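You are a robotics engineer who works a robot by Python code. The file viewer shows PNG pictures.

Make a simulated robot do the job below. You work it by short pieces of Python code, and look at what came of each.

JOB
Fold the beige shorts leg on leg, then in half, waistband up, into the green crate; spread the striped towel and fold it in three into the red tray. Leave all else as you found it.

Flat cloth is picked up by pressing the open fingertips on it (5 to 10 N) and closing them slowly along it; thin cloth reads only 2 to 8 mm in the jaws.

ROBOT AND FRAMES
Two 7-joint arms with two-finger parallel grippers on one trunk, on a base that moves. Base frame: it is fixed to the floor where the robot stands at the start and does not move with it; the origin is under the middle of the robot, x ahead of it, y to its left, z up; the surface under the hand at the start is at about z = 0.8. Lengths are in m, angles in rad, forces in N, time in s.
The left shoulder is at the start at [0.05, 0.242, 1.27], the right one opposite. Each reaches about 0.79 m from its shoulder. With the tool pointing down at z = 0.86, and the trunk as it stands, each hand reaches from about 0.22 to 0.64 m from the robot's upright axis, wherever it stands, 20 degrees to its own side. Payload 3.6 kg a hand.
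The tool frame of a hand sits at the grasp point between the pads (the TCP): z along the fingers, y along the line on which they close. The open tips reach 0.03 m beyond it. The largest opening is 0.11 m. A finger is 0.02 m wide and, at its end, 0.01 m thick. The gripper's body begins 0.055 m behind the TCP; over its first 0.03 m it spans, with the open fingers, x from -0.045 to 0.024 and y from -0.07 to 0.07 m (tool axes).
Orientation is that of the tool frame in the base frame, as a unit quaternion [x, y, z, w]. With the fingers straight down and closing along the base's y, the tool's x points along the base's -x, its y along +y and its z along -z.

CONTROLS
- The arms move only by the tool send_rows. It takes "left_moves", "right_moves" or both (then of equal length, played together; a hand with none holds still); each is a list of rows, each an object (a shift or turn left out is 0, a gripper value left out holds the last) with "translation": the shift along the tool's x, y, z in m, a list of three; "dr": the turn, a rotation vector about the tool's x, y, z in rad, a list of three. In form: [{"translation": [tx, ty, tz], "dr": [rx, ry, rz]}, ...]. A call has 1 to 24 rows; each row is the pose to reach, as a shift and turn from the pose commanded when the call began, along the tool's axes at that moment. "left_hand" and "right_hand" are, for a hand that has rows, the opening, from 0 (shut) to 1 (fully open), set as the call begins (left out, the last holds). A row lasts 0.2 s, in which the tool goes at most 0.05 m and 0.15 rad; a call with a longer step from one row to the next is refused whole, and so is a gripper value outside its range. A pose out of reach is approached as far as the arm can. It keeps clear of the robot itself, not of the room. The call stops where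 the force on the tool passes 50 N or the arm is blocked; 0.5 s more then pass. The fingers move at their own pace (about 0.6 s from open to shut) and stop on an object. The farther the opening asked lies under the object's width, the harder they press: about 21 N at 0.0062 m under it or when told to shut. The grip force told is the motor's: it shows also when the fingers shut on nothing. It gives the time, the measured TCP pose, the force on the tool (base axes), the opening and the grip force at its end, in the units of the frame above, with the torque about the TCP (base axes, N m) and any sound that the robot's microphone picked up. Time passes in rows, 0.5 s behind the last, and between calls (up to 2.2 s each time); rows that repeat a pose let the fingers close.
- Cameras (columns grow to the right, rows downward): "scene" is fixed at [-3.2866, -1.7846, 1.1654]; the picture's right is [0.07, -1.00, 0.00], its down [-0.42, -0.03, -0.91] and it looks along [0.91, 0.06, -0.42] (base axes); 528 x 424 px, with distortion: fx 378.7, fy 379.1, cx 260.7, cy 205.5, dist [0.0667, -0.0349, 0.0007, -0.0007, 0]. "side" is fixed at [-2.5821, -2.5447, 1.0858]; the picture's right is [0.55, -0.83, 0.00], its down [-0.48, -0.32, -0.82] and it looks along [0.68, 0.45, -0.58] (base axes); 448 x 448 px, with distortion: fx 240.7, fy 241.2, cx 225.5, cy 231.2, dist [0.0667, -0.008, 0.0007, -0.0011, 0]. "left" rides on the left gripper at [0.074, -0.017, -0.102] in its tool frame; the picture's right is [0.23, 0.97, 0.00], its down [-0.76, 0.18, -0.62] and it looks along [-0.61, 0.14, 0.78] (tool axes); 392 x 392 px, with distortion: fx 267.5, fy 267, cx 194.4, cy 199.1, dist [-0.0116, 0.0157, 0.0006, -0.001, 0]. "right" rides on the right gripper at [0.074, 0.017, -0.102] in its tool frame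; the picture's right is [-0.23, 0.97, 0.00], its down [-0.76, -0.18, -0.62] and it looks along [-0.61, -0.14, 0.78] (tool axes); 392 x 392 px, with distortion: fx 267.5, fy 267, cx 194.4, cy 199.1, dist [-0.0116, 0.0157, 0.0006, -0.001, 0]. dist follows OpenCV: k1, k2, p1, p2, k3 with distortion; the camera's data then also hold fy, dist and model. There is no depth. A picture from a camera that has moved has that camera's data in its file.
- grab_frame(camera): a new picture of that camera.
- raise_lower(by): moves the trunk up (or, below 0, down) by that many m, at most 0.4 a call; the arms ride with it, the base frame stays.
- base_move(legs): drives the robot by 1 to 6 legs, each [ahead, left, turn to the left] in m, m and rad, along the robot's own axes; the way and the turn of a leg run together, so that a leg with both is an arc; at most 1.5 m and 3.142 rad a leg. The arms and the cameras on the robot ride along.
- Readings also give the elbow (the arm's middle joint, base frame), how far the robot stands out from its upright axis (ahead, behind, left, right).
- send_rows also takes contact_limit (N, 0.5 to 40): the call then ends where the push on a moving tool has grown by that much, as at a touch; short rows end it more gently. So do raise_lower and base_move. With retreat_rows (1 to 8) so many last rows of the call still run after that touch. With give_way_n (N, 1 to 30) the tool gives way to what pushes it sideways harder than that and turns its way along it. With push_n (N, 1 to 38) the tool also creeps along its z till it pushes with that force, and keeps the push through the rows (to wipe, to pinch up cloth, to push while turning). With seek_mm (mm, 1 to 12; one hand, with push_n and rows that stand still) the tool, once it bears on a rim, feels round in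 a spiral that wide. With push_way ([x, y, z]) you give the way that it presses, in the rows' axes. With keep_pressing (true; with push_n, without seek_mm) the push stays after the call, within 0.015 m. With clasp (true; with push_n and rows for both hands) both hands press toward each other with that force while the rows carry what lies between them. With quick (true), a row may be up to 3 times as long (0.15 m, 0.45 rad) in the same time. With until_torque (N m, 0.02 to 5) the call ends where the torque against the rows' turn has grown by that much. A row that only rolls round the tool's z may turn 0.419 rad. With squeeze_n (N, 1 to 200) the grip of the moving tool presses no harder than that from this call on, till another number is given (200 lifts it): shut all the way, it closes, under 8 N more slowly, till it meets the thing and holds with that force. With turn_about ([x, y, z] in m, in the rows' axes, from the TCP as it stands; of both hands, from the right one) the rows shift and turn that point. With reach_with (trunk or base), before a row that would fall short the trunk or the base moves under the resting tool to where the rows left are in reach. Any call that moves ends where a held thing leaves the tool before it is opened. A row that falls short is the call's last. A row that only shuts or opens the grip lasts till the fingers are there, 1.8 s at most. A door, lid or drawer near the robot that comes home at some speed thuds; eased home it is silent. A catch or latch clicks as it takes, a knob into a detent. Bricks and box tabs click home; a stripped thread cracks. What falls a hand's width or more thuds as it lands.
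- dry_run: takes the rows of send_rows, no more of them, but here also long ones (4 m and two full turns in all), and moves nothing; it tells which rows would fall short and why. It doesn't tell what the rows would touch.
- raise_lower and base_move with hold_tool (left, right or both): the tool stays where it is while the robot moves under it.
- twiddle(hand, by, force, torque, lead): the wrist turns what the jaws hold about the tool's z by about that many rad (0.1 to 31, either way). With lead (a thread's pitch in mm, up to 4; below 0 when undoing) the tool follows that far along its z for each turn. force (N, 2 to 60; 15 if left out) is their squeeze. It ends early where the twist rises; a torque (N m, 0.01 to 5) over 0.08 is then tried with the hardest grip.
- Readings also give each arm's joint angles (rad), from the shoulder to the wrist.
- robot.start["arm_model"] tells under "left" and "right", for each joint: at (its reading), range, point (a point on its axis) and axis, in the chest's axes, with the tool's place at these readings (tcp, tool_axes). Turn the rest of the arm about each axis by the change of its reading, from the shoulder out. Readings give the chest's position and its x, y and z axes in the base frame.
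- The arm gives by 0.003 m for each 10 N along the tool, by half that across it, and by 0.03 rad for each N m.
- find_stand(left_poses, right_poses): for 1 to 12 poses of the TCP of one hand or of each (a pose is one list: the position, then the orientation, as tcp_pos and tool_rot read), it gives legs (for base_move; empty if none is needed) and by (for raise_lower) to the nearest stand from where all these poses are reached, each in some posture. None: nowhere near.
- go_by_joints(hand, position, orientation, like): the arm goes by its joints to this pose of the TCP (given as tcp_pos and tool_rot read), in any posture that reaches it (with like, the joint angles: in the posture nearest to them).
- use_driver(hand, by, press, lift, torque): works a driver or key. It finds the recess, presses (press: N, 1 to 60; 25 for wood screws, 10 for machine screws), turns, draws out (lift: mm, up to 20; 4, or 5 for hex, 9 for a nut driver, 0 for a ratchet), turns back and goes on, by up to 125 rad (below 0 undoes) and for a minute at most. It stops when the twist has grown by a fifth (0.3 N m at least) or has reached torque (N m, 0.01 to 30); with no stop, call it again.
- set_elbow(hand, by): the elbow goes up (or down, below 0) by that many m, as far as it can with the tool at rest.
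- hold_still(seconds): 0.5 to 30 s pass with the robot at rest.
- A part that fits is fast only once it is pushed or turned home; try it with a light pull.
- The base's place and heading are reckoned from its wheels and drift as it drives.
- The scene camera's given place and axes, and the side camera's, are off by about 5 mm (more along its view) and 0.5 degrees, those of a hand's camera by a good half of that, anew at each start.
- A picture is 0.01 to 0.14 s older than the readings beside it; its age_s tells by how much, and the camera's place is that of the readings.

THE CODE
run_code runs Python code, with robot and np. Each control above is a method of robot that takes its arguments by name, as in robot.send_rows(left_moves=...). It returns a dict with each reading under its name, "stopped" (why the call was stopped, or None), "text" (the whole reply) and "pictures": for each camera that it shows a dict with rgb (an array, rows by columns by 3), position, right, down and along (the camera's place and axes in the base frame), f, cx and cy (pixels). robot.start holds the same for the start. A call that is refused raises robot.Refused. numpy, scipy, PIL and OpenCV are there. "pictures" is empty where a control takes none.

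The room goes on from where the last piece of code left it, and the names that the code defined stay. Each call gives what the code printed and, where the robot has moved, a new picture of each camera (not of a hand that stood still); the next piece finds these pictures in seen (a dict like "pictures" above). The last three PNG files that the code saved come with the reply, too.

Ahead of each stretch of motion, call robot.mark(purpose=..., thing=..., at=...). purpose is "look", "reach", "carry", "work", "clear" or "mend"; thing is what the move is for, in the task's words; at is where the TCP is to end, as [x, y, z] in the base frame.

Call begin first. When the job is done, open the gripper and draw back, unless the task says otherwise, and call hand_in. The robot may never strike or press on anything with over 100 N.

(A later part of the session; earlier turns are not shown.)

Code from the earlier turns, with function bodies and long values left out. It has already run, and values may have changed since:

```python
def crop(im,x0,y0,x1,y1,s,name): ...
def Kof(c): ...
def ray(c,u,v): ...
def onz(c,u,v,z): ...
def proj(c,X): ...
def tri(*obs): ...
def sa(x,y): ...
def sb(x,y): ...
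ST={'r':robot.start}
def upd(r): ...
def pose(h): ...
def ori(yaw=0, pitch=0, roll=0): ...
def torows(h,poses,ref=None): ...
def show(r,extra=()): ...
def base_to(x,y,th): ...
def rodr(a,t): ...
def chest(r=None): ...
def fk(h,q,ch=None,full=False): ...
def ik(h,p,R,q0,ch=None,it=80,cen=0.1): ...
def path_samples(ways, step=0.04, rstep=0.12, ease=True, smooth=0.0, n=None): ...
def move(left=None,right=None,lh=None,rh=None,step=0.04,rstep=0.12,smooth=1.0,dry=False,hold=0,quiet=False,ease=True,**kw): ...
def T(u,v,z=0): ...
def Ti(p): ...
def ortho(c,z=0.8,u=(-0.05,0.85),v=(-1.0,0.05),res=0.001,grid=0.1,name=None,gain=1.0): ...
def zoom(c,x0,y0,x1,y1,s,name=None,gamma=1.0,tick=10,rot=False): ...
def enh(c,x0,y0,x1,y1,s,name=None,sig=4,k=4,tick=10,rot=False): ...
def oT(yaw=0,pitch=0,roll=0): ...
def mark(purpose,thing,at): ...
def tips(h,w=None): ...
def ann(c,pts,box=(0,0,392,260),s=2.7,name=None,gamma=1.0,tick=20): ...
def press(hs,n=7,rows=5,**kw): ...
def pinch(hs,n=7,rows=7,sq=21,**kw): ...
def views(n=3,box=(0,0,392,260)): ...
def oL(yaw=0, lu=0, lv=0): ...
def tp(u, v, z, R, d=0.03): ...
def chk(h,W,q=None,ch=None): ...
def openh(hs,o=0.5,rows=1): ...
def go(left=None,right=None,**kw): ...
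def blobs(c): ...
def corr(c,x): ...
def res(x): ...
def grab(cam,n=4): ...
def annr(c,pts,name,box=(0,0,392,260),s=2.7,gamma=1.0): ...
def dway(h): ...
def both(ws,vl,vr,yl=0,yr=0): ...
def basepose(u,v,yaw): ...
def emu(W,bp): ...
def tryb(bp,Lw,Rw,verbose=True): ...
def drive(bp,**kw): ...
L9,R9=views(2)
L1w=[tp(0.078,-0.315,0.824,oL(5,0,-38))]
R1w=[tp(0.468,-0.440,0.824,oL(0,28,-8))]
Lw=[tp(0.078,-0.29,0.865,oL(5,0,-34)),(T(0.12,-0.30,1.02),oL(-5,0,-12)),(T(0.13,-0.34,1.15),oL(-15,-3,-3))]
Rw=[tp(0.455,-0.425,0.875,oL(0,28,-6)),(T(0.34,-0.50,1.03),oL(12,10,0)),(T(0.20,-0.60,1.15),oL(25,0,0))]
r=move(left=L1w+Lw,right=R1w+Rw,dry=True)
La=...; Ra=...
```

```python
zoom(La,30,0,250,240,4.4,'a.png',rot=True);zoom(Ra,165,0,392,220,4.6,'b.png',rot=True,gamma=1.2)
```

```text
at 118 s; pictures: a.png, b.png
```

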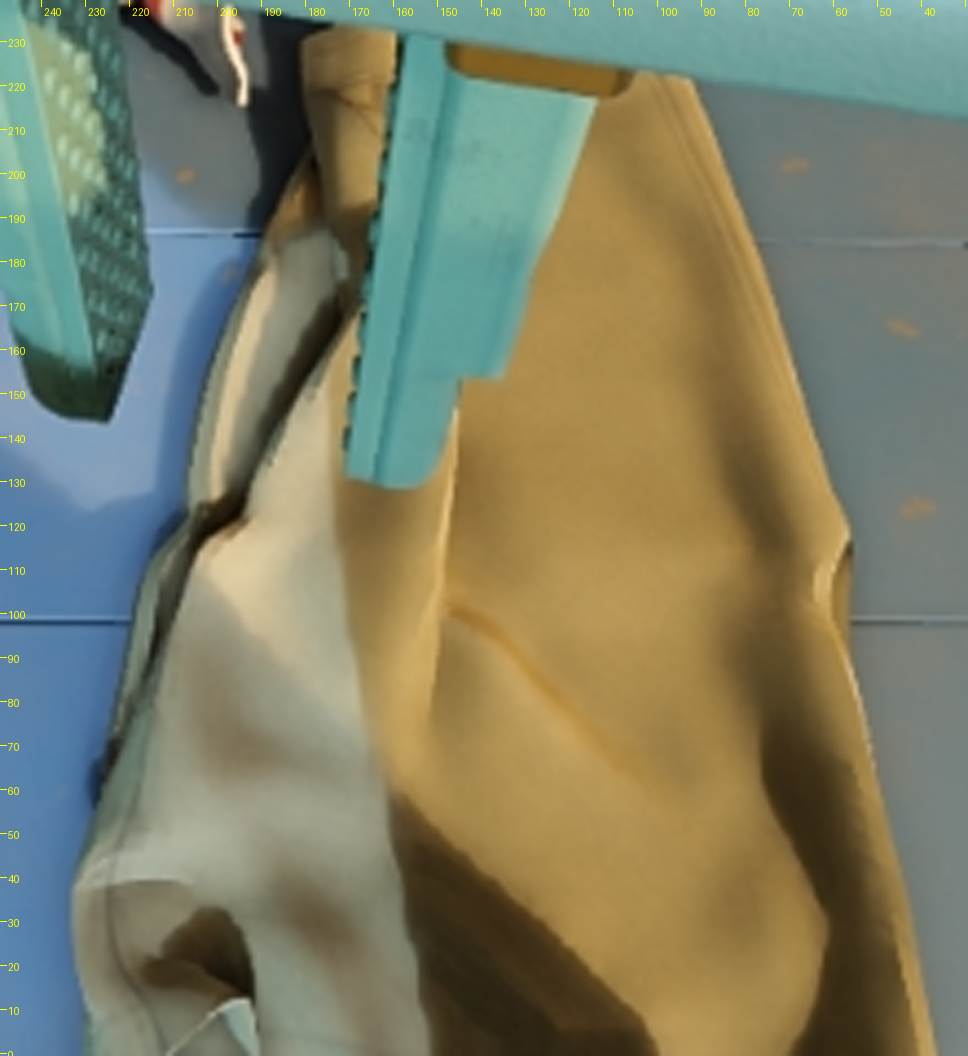

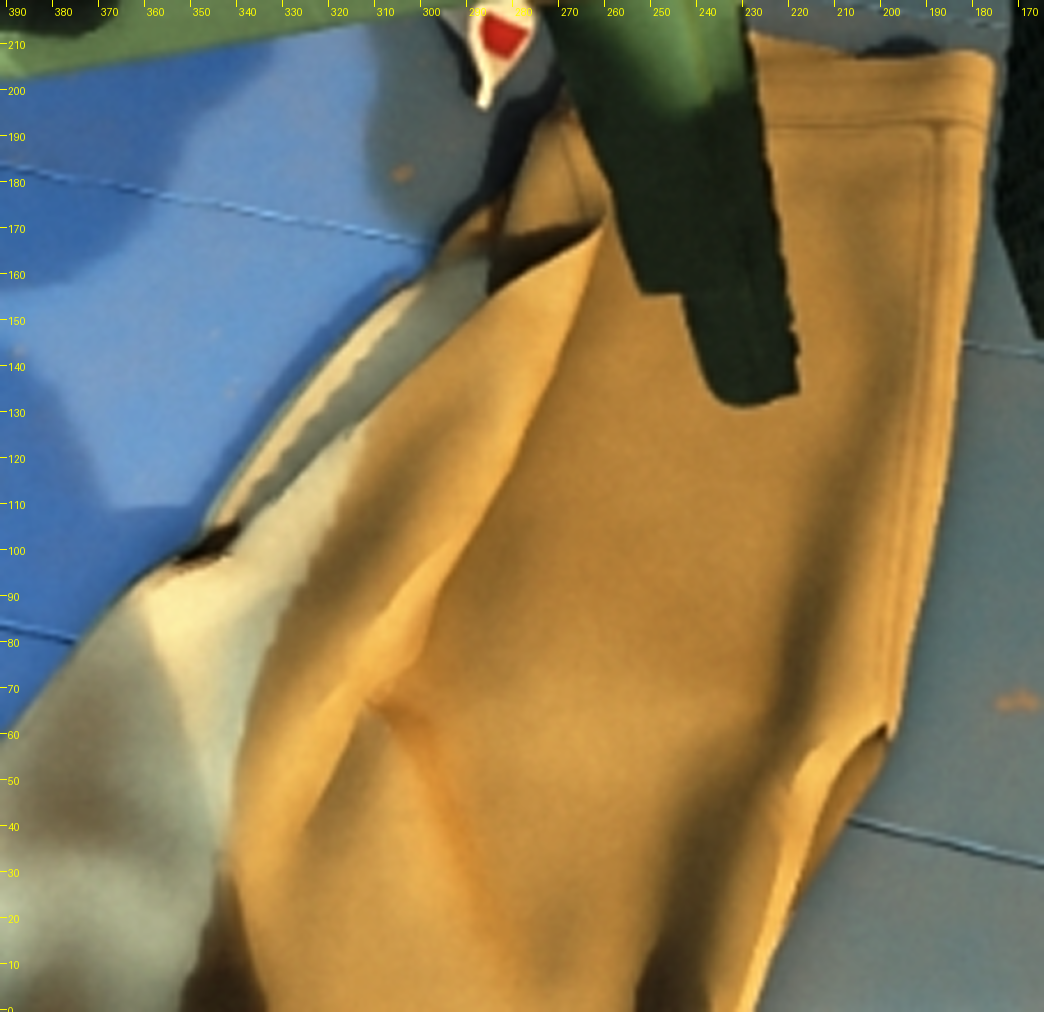

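```python
for k,(a,b) in {'kink':((150,102),(311,67)),'notch':((197,121),(346,99)),'crotch':((57,116),(199,61.5)),'spot':((41,124),(170,66.5)),'spot2':((210,199.5),(304,181.5)),'cross':((181,207),(283,180)),'notch2':((207,113),(362,92))}.items():
    X,e=tri((La,*a),(Ra,*b));print(k,Ti(X),e)
for uv in [(262,170),(275,130),(295,97)]: print(uv,Ti(onz(Ra,*uv,0.82)),Ti(onz(Ra,*uv,0.835)))
for uv in [(147,145),(149,120)]: print(uv,Ti(onz(La,*uv,0.82)),Ti(onz(La,*uv,0.835)))
print(Ti(La['position']),Ti(Ra['position']))
```

```text
kink [ 0.1846 -0.4274  0.8187] [0.0009, 0.0009]
notch [ 0.2163 -0.3521  0.82  ] [0.0003, 0.0003]
crotch [ 0.2102 -0.5925  0.8114] [0.0005, 0.0005]
spot [ 0.2289 -0.6349  0.7979] [0.0003, 0.0003]
spot2 [ 0.3962 -0.3285  0.7915] [0.0009, 0.0009]
cross [ 0.3868 -0.3879  0.8243] [0.0053, 0.0053]
notch2 [ 0.2014 -0.3357  0.8236] [0.0008, 0.0008]
(262, 170) [ 0.3696 -0.4367  0.82  ] [ 0.3611 -0.4428  0.835 ]
(275, 130) [ 0.2881 -0.443   0.82  ] [ 0.2824 -0.4489  0.835 ]
(295, 97) [ 0.2291 -0.433   0.82  ] [ 0.2255 -0.4392  0.835 ]
(147, 145) [ 0.2595 -0.4412  0.82  ] [ 0.2528 -0.4374  0.835 ]
(149, 120) [ 0.2146 -0.4322  0.82  ] [ 0.2094 -0.4287  0.835 ]
[ 0.0643 -0.3321  1.2552] [ 0.1241 -0.6129  1.2531]
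at 118 s; pictures: none, as the robot has not moved
```

```python
mark('reach','beige shorts, turned-in side seam',T(0.285,-0.465,0.85))
drive(basepose(-0.24,-0.47,0))
for h in ('left','right'): print(h,Ti(pose(h)[0]))
Lw=[tp(0.26,-0.465,0.95,oL(-8,8)),tp(0.285,-0.468,0.86,oL(-8,8))]
Rw=[(T(0.17,-0.68,1.10),oL(15,0,0)),(T(0.20,-0.66,1.05),oL(40,5,8))]
go(left=Lw,right=Rw,lh=0.0,rh=0.65)
Lb=grab('left',4);Rb=grab('right',4)
annr(Lb,[T(0.285,-0.468,0.812),T(0.2595,-0.4412,0.82),T(0.2163,-0.3521,0.82),T(0.2102,-0.5925,0.8114)],'a.png');annr(Rb,[T(0.2102,-0.5925,0.8114),T(0.2289,-0.6349,0.80)],'b.png')
```

```text
left: p=[ 0.4494 -0.6603  1.149 ] F=[0.1, 0.3, 0.2] w=0.0276 ff=0.1 elb=[0.4261, -0.3699, 1.327] q=[1.852, 0.405, -1.574, 1.845, 2.457, -1.922, 1.33]
right: p=[ 0.3654 -0.9129  1.1491] F=[0.3, -0.1, -0.2] w=0.0278 ff=0.1 elb=[0.2458, -1.1738, 1.31] q=[1.852, 0.96, -1.518, 2.304, 2.477, -2.04, 2.082]
t=119.6 stopped=None base=[0.0488, -0.6693, -0.106] chest=[0.081, -0.6732, 1.2695]
base in table [-0.2374 -0.4732] -0.37335262838672595
left [ 0.1604 -0.4245  1.149 ]
right [ 0.1019 -0.6842  1.1491]
dry 11 every row is in reach
left: p=[ 0.5648 -0.7146  0.8895] F=[0.1, 0.2, 0.3] w=0.0 ff=14.6 elb=[0.421, -0.4649, 1.1709] q=[1.356, 0.094, -1.759, 1.166, 1.649, -1.433, 1.45]
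right: p=[ 0.4648 -0.8983  1.0508] F=[-0.1, -0.3, -0.1] w=0.071 ff=0.1 elb=[0.2709, -1.1509, 1.203] q=[1.326, 0.84, -1.265, 2.009, 1.979, -1.88, 1.019]
t=122.8 stopped=None base=[0.0487, -0.6695, -0.106] chest=[0.0806, -0.6731, 1.2698]
  > left joints allow a turn about the tool's z of: [4.363, -1.571]
  > right joints allow a turn about the tool's z of: [2.094, -4.363]
at 123 s; pictures: scene, right, left, side, a.png, b.png
```

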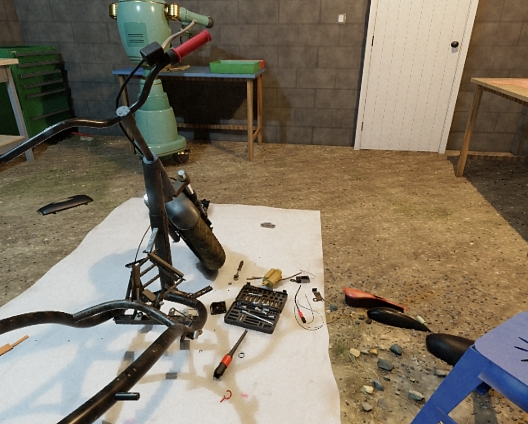

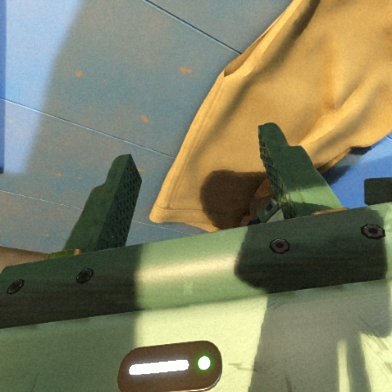

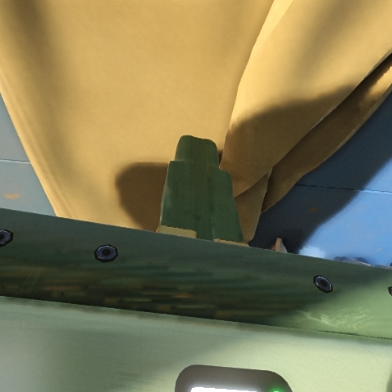

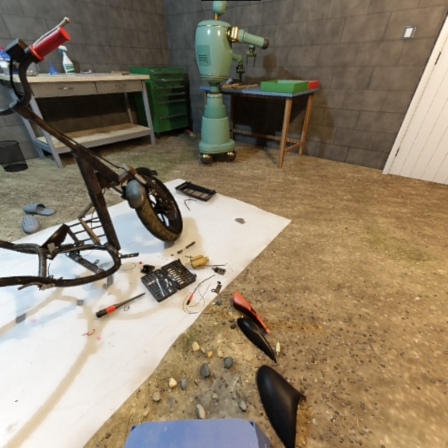

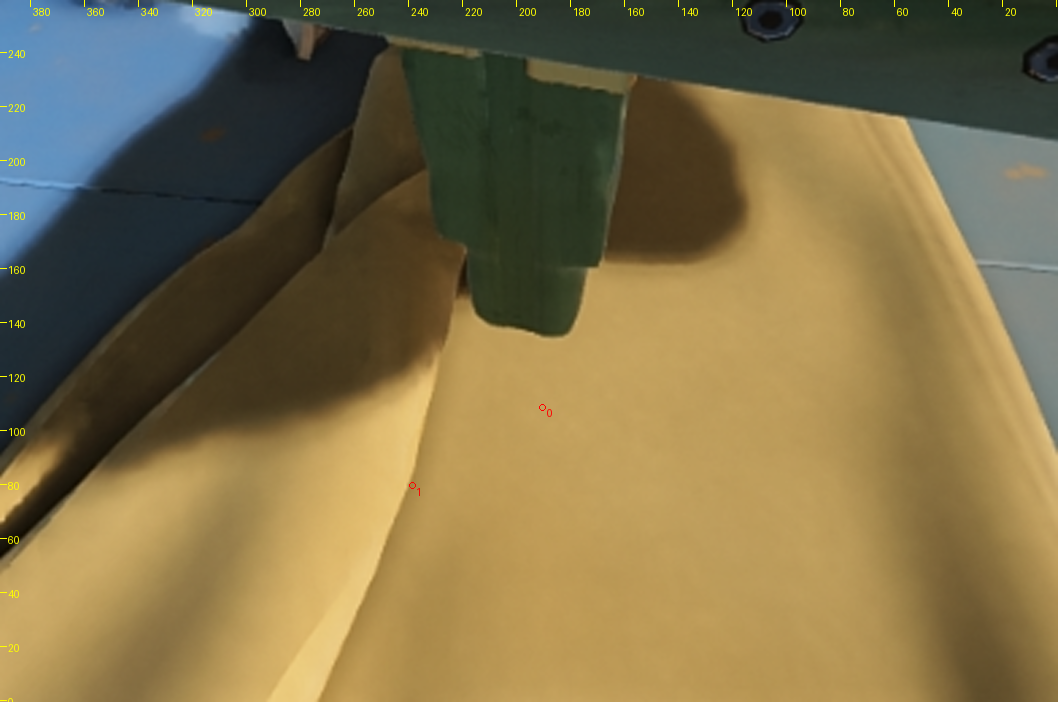

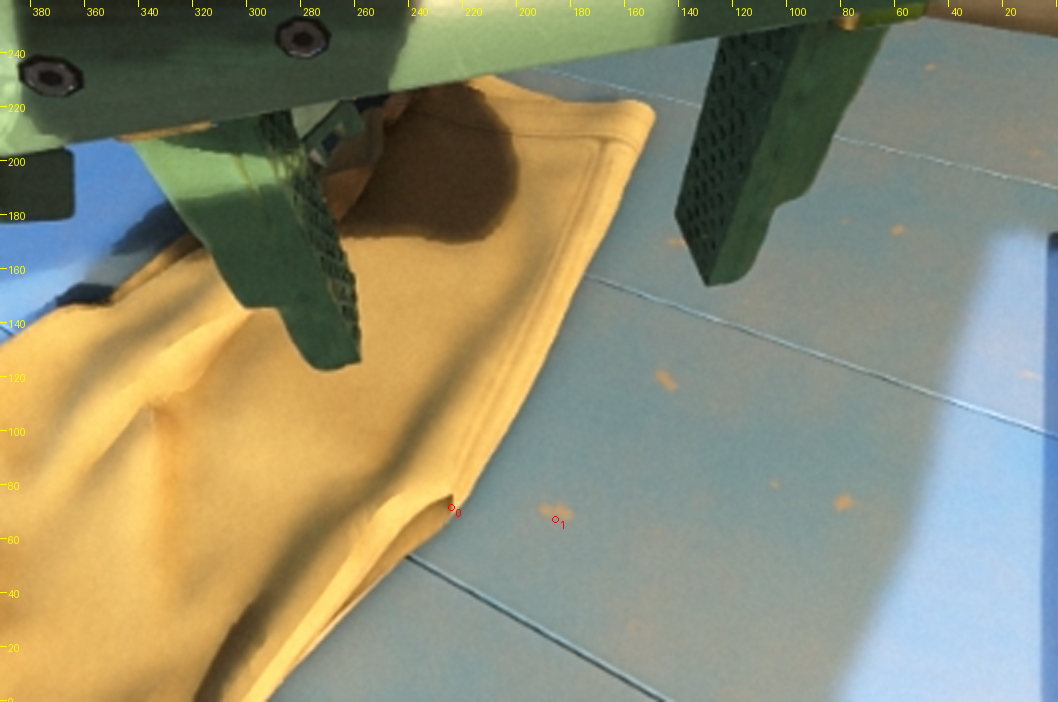

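```python
mark('work','beige shorts: smooth the side seam out',T(0.30,-0.33,0.85))
Lw=[tp(0.298,-0.468,0.825,oL(-8,8)),tp(0.298,-0.462,0.812,oL(-8,8))]
go(left=Lw,step=0.02)
if ST['r']['left_ft_force'][2]<2.5:
    go(left=[tp(0.30,-0.41,0.813,oL(-5,8)),tp(0.30,-0.37,0.818,oL(0,8)),tp(0.30,-0.335,0.826,oL(0,8))],step=0.018)
Lb=grab('left',3);Rb=grab('right',4)
annr(Lb,[],'a.png');annr(Rb,[],'b.png')
```

```text
dry 4 every row is in reach
left: p=[ 0.5783 -0.7114  0.8418] F=[0.0, 0.0, 0.5] w=0.0 ff=14.9 elb=[0.4081, -0.4831, 1.1421] q=[1.255, 0.033, -1.749, 0.958, 1.573, -1.321, 1.297]
right: p=[ 0.4647 -0.8982  1.051 ] F=[0.0, -0.1, 0.0] w=0.071 ff=0.1 elb=[0.2709, -1.1509, 1.203] q=[1.326, 0.84, -1.265, 2.009, 1.981, -1.88, 1.019]
t=124.0 stopped=None base=[0.0487, -0.6695, -0.106] chest=[0.0806, -0.673, 1.2698]
  > left joints allow a turn about the tool's z of: [4.189, -1.745]
dry 9 every row is in reach
left: p=[ 0.5938 -0.5845  0.8567] F=[-0.1, 0.2, 0.1] w=0.0 ff=14.6 elb=[0.4101, -0.3661, 1.1567] q=[1.286, 0.412, -1.723, 1.283, 1.553, -1.316, 1.374]
right: p=[ 0.4641 -0.8983  1.0505] F=[-0.1, -0.3, -0.1] w=0.071 ff=0.0 elb=[0.27, -1.1508, 1.2029] q=[1.325, 0.841, -1.265, 2.011, 1.979, -1.878, 1.019]
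t=126.3 stopped=None base=[0.0487, -0.6695, -0.106] chest=[0.0805, -0.6732, 1.2698]
  > left joints allow a turn about the tool's z of: [4.363, -1.571]
at 126 s; pictures: scene, left, side, a.png, b.png
```

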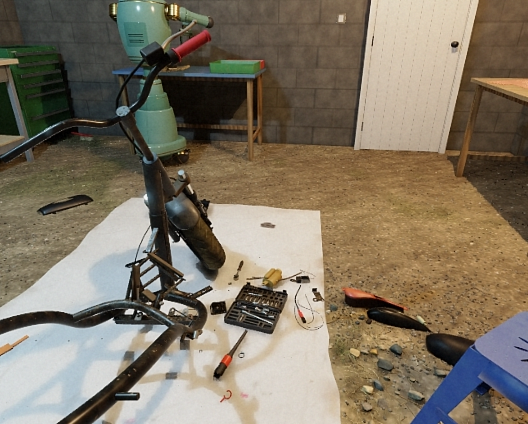

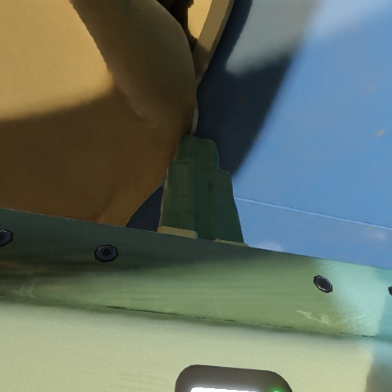

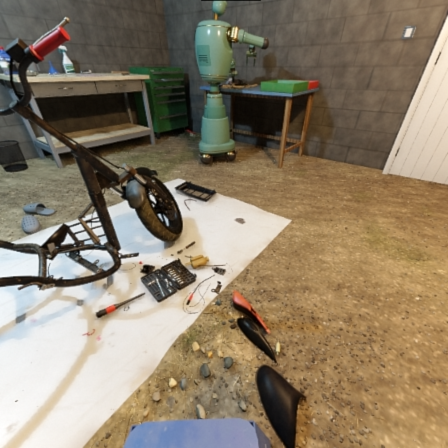

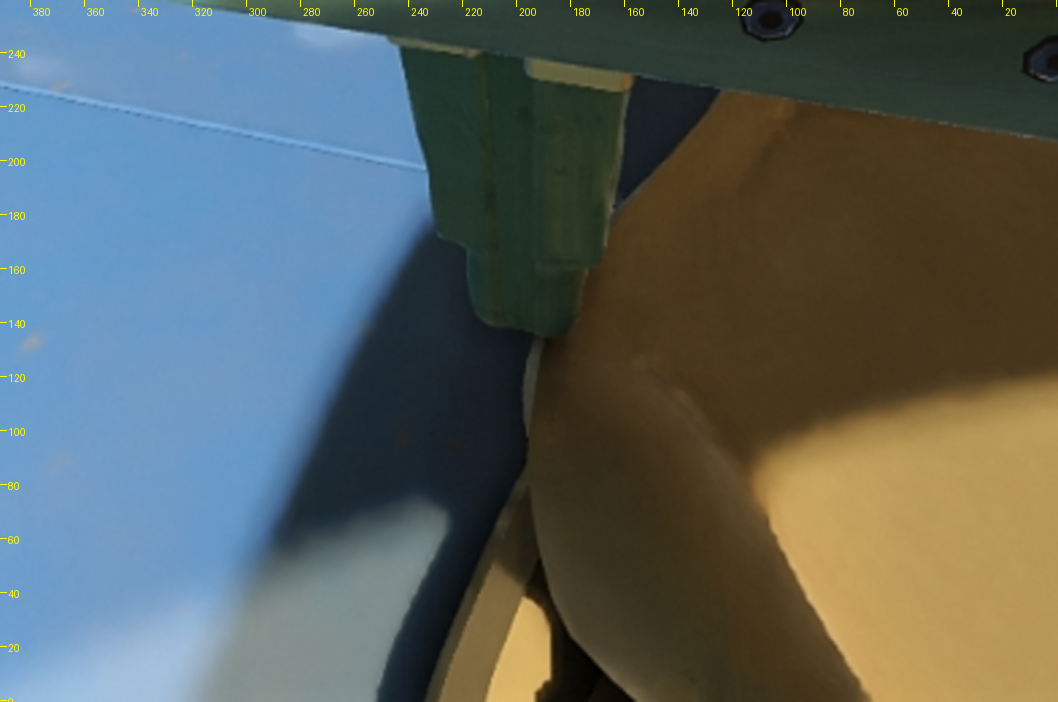

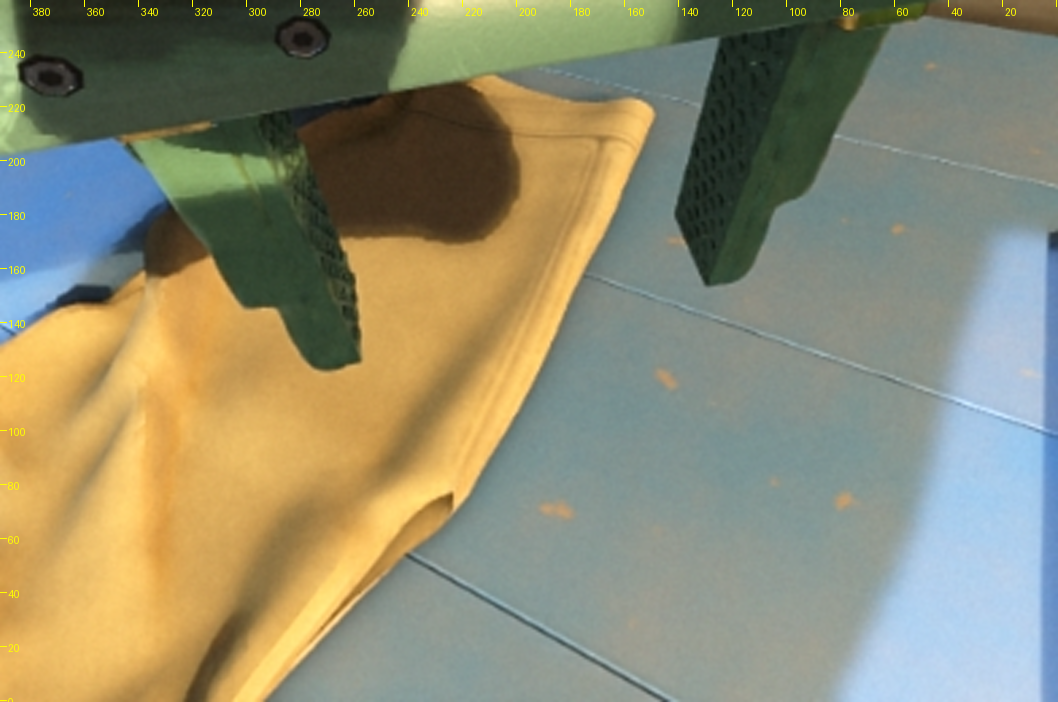

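```python
Lw=[tp(0.295,-0.335,0.85,oL(0,6)),tp(0.278,-0.352,0.885,oL(-8,4))]
Rw=[tp(0.24,-0.62,0.96,oL(20,4,3)),tp(0.278,-0.588,0.885,oL(0,4))]
mark('reach','beige shorts, both edges at mid-length',tp(0.282,-0.355,0.80,oL(0,4))[0])
go(left=Lw,right=Rw,lh=0.6,rh=0.6)
Lb=grab('left',4);Rb=grab('right',4)
annr(Lb,[T(0.286,-0.352+0.033,0.80),T(0.278,-0.352-0.033,0.812)],'a.png',gamma=0.8);annr(Rb,[T(0.282,-0.588+0.033,0.812),T(0.282,-0.588-0.033,0.80)],'b.png')
```

```text
dry 7 every row is in reach
left: p=[ 0.5711 -0.5998  0.9141] F=[0.4, 0.1, 0.4] w=0.0655 ff=0.1 elb=[0.4199, -0.3599, 1.192] q=[1.41, 0.435, -1.738, 1.436, 1.74, -1.478, 1.36]
right: p=[ 0.5479 -0.8348  0.9149] F=[0.2, -0.3, 0.1] w=0.066 ff=0.0 elb=[0.334, -1.0392, 1.1438] q=[1.211, 0.403, -1.426, 1.414, 1.644, -1.723, 1.525]
t=128.1 stopped=None base=[0.0487, -0.6695, -0.106] chest=[0.0806, -0.6732, 1.2696]
  > left joints allow a turn about the tool's z of: [4.363, -1.92]
  > right joints allow a turn about the tool's z of: [1.396, -4.538]
at 128 s; pictures: scene, right, left, side, a.png, b.png
```

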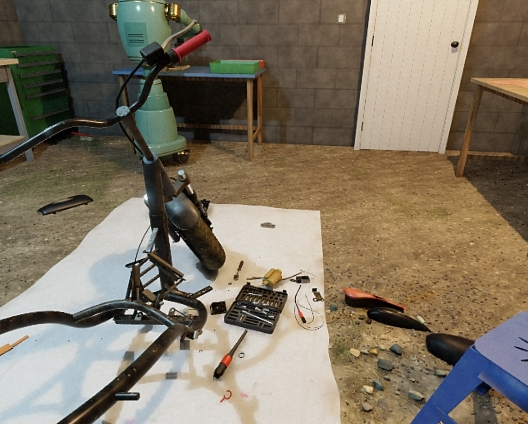

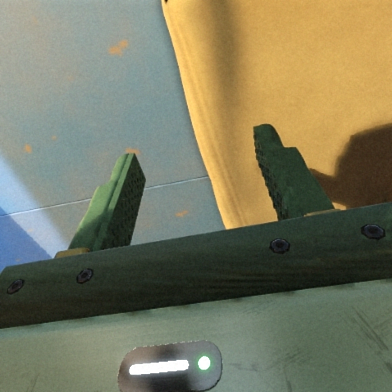

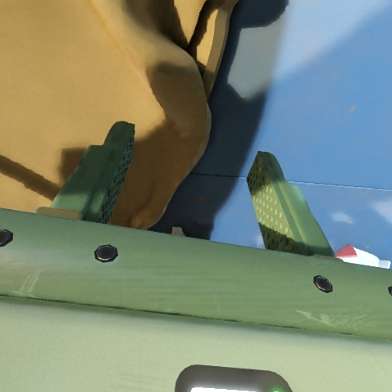

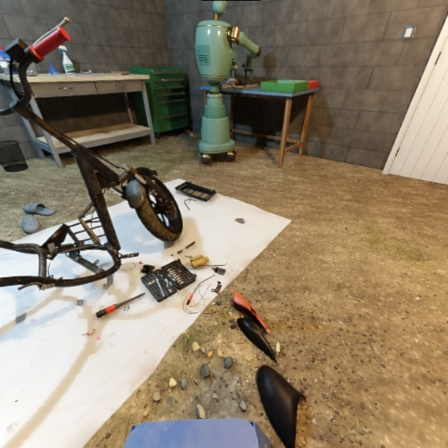

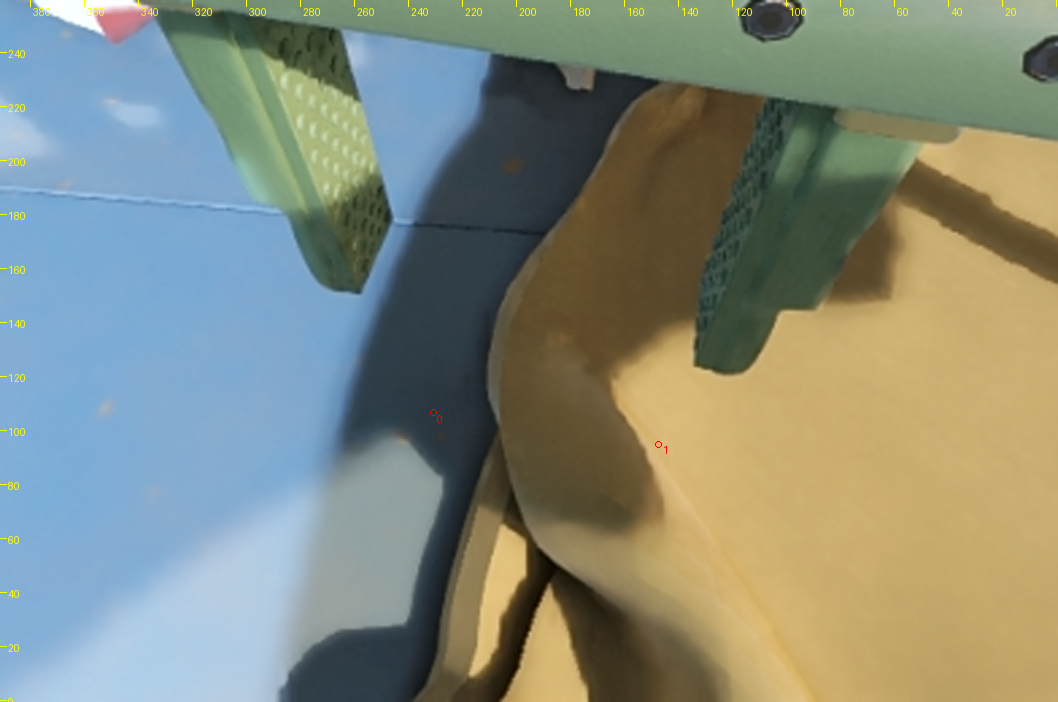

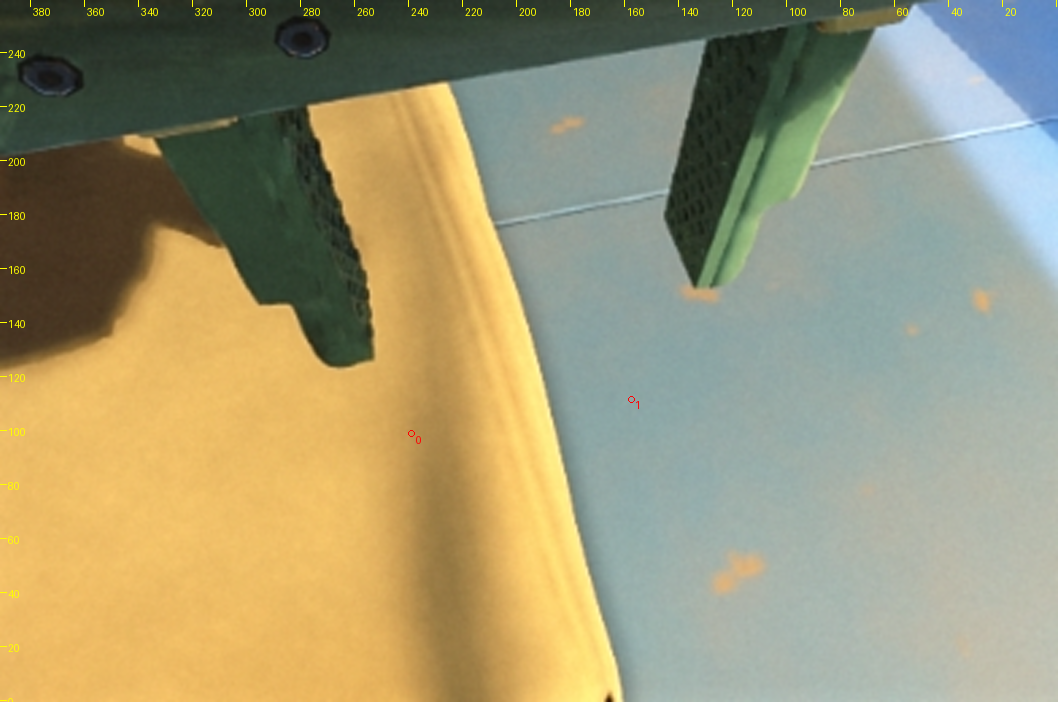

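```python
Lw=[tp(0.282,-0.352,0.818,oL(-8,4))];Rw=[tp(0.282,-0.586,0.818,oL(0,4))]
go(left=Lw,right=Rw,step=0.025,quiet=True)
press(['left','right'],rows=4,n=8)
def pinch2(sh,n=8,rows=6,**kw):
    f=[0,0.15,0.45,0.75,1,1,1,1][:rows]
    r=upd(robot.send_rows(**{h+'_moves':[{'translation':[0,s*a,0],'dr':[0,0,0]} for a in f] for h,s in sh.items()},**{h+'_hand':0 for h in sh},push_n=n,squeeze_n=21,**kw));show(r);return r
pinch2({'left':-0.008,'right':0.010})
Lb=grab('left',2);Rb=grab('right',2);annr(Lb,[],'a.png',gamma=0.8);annr(Rb,[],'b.png')
```

```text
dry 4 every row is in reach
left: p=[ 0.576  -0.6005  0.8377] F=[0.0, 0.3, 0.6] w=0.0655 ff=0.0 elb=[0.4089, -0.383, 1.1458] q=[1.255, 0.353, -1.731, 1.22, 1.614, -1.332, 1.215]
right: p=[ 0.5532 -0.8325  0.8368] F=[0.3, -0.3, 1.5] w=0.066 ff=0.1 elb=[0.3262, -1.0101, 1.107] q=[1.086, 0.311, -1.429, 1.185, 1.473, -1.532, 1.351]
t=130.6 stopped=None base=[0.0487, -0.6695, -0.106] chest=[0.0805, -0.673, 1.2696]
  > left joints allow a turn about the tool's z of: [4.189, -1.745]
  > right joints allow a turn about the tool's z of: [1.571, -4.363]
left: p=[ 0.575  -0.6068  0.8337] F=[0.4, 2.3, 9.0] w=0.0021 ff=20.7 elb=[0.409, -0.391, 1.1431] q=[1.246, 0.328, -1.73, 1.194, 1.607, -1.33, 1.216]
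right: p=[ 0.5546 -0.8237  0.837 ] F=[0.0, -2.9, 8.0] w=0.0099 ff=21.6 elb=[0.3291, -1.001, 1.1069] q=[1.089, 0.281, -1.431, 1.159, 1.468, -1.539, 1.36]
t=133.0 stopped=None base=[0.0488, -0.6695, -0.106] chest=[0.0795, -0.673, 1.2697]
  > left joints allow a turn about the tool's z of: [4.189, -1.745]
  > right joints allow a turn about the tool's z of: [1.571, -4.363]
at 133 s; pictures: scene, right, left, side, a.png, b.png
```

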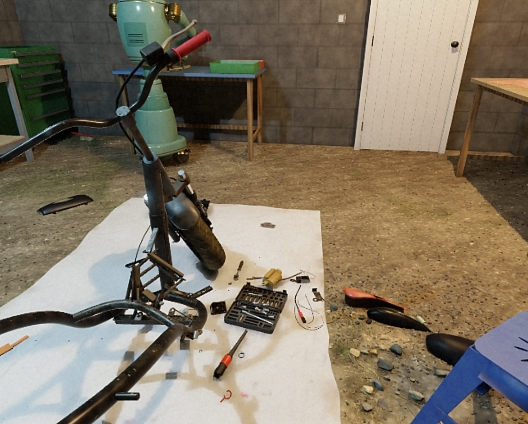

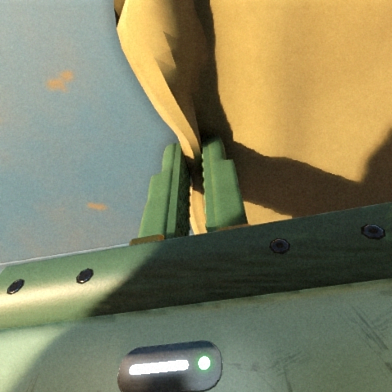

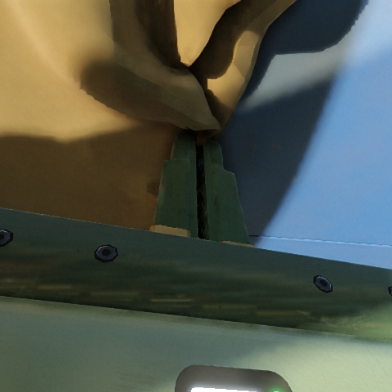

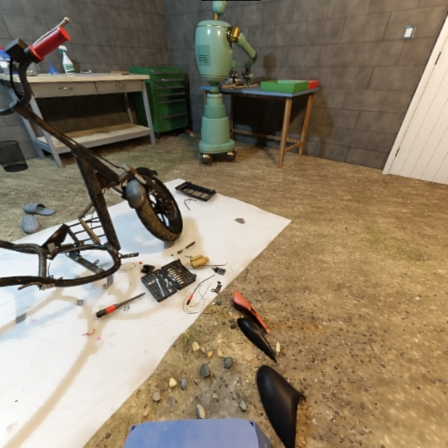

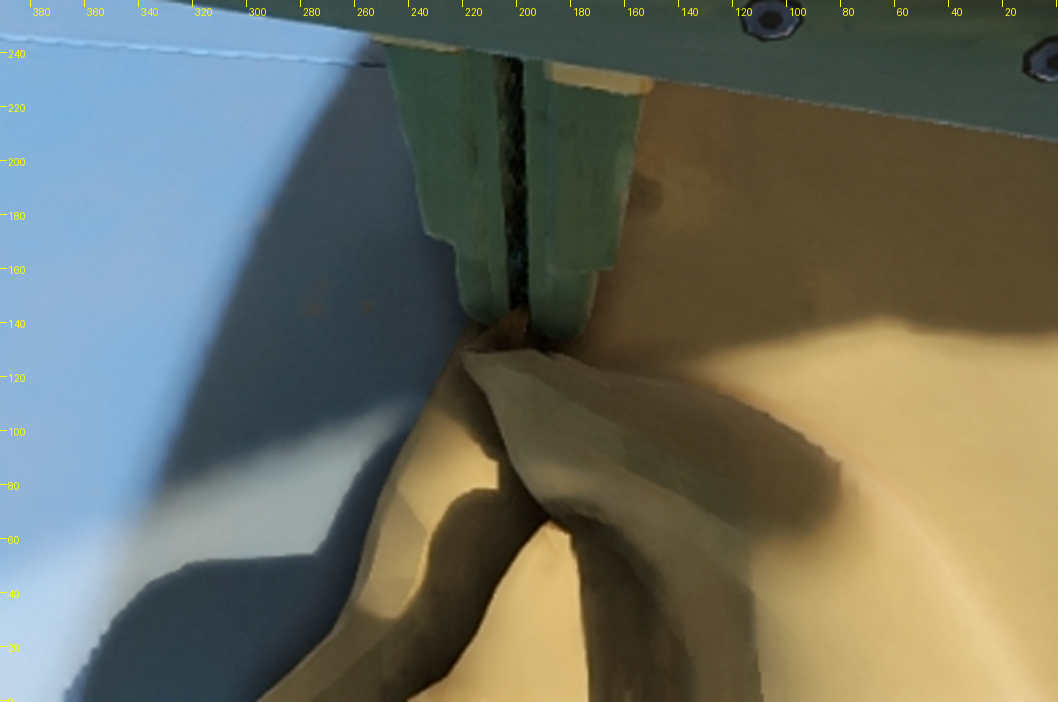

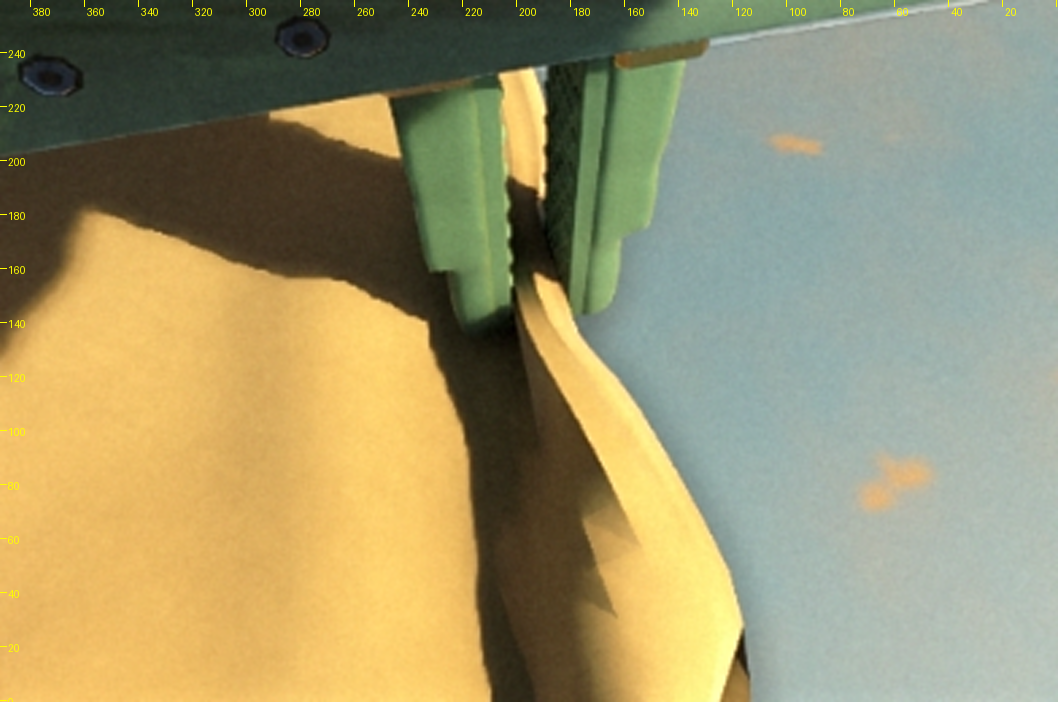

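```python
mark('mend','beige shorts, left edge: grip anew',tp(0.28,-0.355,0.803,oL(-8,4))[0])
go(left=[tp(0.281,-0.356,0.82,oL(-8,4)),tp(0.279,-0.356,0.84,oL(-8,4))],lh=0.68,step=0.01,squeeze_n=200)
Lb=grab('left',4);annr(Lb,[T(0.286,-0.356+0.037,0.80),T(0.278,-0.356-0.037,0.808)],'a.png',gamma=0.7)
```

```text
dry 5 every row is in reach
left: p=[ 0.5712 -0.6054  0.867 ] F=[-0.3, 0.3, 0.2] w=0.0746 ff=0.1 elb=[0.4141, -0.3761, 1.1622] q=[1.306, 0.38, -1.724, 1.318, 1.648, -1.403, 1.297]
right: p=[ 0.5548 -0.8236  0.8369] F=[-0.5, -2.9, 8.3] w=0.0099 ff=20.8 elb=[0.3291, -1.001, 1.1069] q=[1.089, 0.281, -1.431, 1.161, 1.468, -1.539, 1.36]
t=134.4 stopped=None base=[0.0487, -0.6695, -0.106] chest=[0.0799, -0.6732, 1.2697]
  > left joints allow a turn about the tool's z of: [4.189, -1.745]
at 134 s; pictures: scene, left, side, a.png
```

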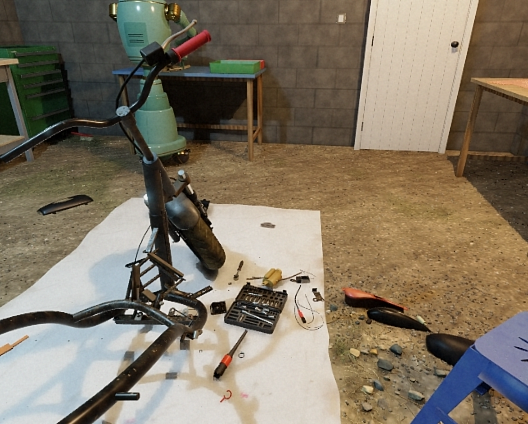

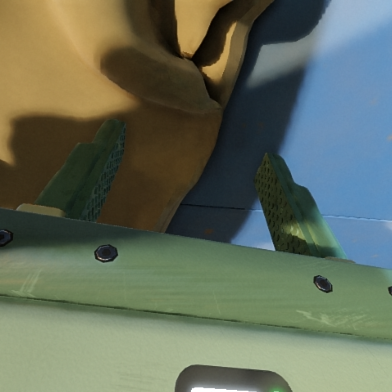

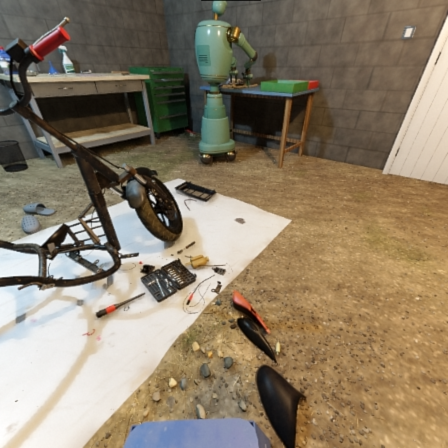

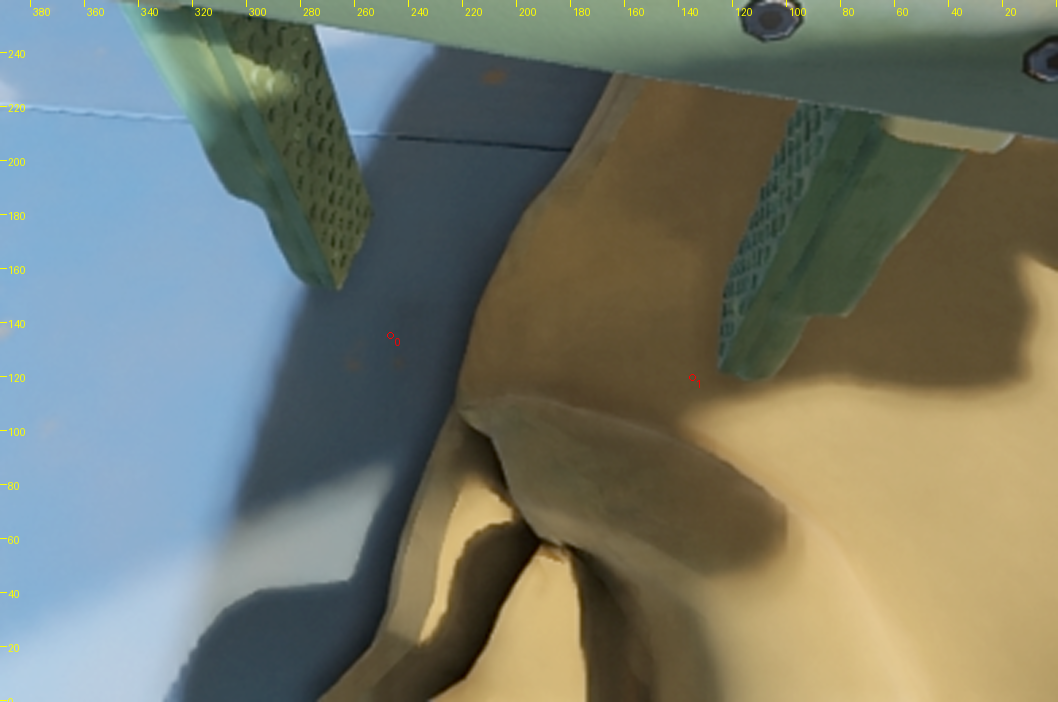

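```python
go(left=[tp(0.284,-0.357,0.807,oL(-8,3,-5))],step=0.015,quiet=True)
r=press(['left'],rows=5,n=8)
if r['left_ft_force'][2]<5: r=press(['left'],rows=3,n=8)
Lb3=grab('left',1)
pinch2({'left':-0.010})
Lb=grab('left',2);annr(Lb,[],'a.png',gamma=0.7);annr(Lb3,[],'b.png',gamma=0.7)
```

```text
dry 4 every row is in reach
left: p=[ 0.5781 -0.6036  0.8307] F=[-0.3, 0.5, 7.9] w=0.0746 ff=0.0 elb=[0.404, -0.3821, 1.1371] q=[1.213, 0.356, -1.672, 1.168, 1.642, -1.285, 1.115]
right: p=[ 0.5546 -0.8236  0.8369] F=[0.3, -2.7, 7.9] w=0.0099 ff=21.0 elb=[0.3291, -1.001, 1.1069] q=[1.087, 0.281, -1.431, 1.159, 1.468, -1.538, 1.358]
t=136.8 stopped=None base=[0.0487, -0.6695, -0.106] chest=[0.0793, -0.6733, 1.2698]
  > left joints allow a turn about the tool's z of: [4.014, -1.92]
left: p=[ 0.577  -0.6124  0.8303] F=[0.2, 1.9, 8.3] w=0.0112 ff=20.9 elb=[0.4051, -0.3872, 1.1351] q=[1.21, 0.339, -1.669, 1.159, 1.639, -1.281, 1.124]
right: p=[ 0.5544 -0.8212  0.8367] F=[0.3, 1.2, 6.7] w=0.0099 ff=20.9 elb=[0.329, -1.0009, 1.106] q=[1.087, 0.279, -1.429, 1.161, 1.468, -1.534, 1.356]
t=138.6 stopped=None base=[0.0487, -0.6694, -0.106] chest=[0.0795, -0.6726, 1.2697]
  > left joints allow a turn about the tool's z of: [4.014, -1.92]
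at 139 s; pictures: scene, left, side, a.png, b.png
```

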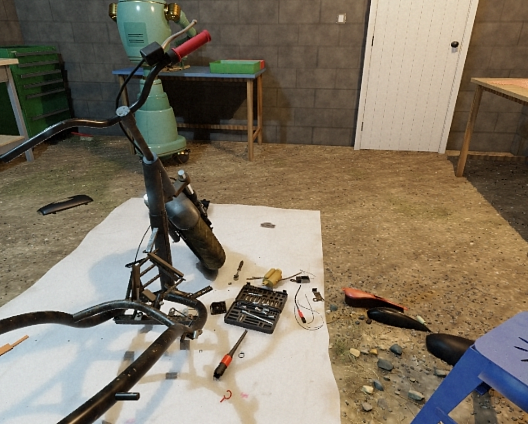

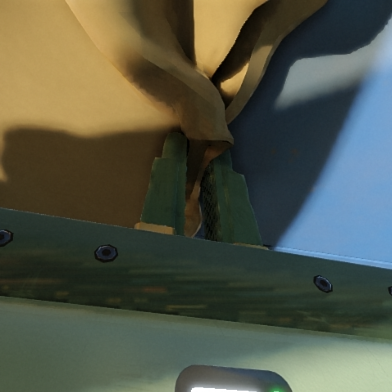

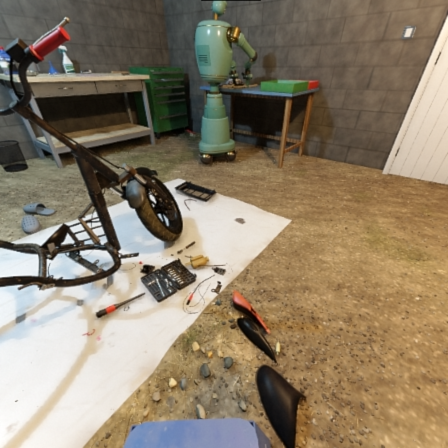

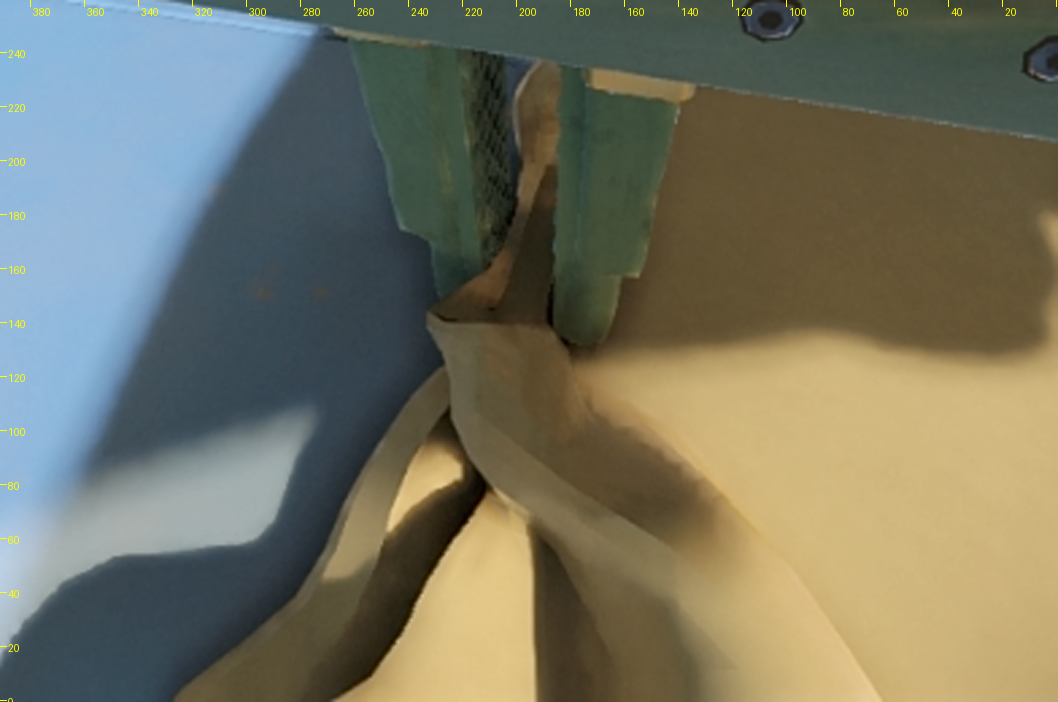

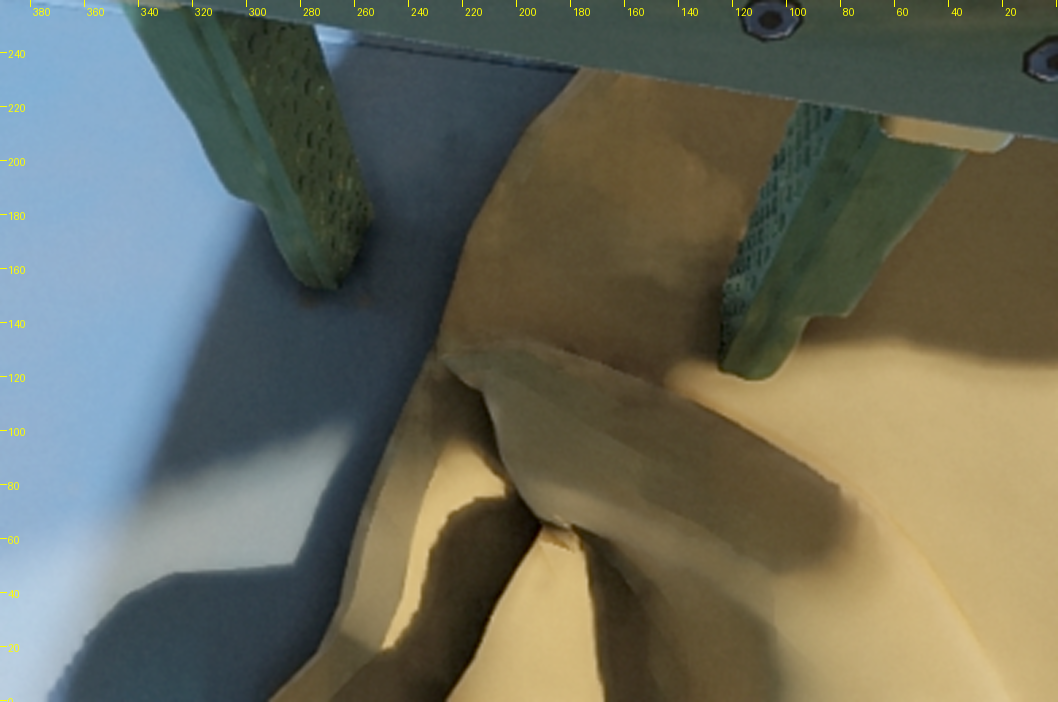

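```python
for h in ('left','right'): print(h,Ti(tips(h,0)[0]))
Lw=[tp(0.283,-0.366,0.86,oL(-6,3,-3)),tp(0.28,-0.40,1.05,oL(0,2)),tp(0.28,-0.435,1.17,oL(0,0))]
Rw=[tp(0.283,-0.574,0.86,oL(0,4)),tp(0.28,-0.608,1.05,oL(0,2)),tp(0.28,-0.643,1.17,oL(0,0))]
mark('work','beige shorts: fold in half',Lw[-1][0])
go(left=Lw,right=Rw,step=0.03,lh=0,rh=0,squeeze_n=200)
L9,R9=views(2)
```

```text
left [ 0.2841 -0.3667  0.8005]
right [ 0.283  -0.574   0.8068]
dry 14 every row is in reach
left: p=[ 0.5673 -0.6838  1.1973] F=[0.0, -4.6, -0.5] w=0.0055 ff=20.9 elb=[0.4261, -0.4321, 1.3569] q=[1.948, 0.202, -1.641, 1.253, 2.525, -2.021, 1.723]
right: p=[ 0.5482 -0.8876  1.1962] F=[0.0, 4.8, -1.9] w=0.0042 ff=21.5 elb=[0.339, -1.0761, 1.3209] q=[1.827, 0.527, -1.456, 1.447, 2.505, -2.248, 1.745]
t=141.8 stopped=None base=[0.0487, -0.6695, -0.106] chest=[0.081, -0.6732, 1.2698]
  > left joints allow a turn about the tool's z of: [5.236, -1.571]
  > right joints allow a turn about the tool's z of: [1.92, -5.236]
at 146 s; pictures: scene, right, left, side, a.png, b.png, c.png
```

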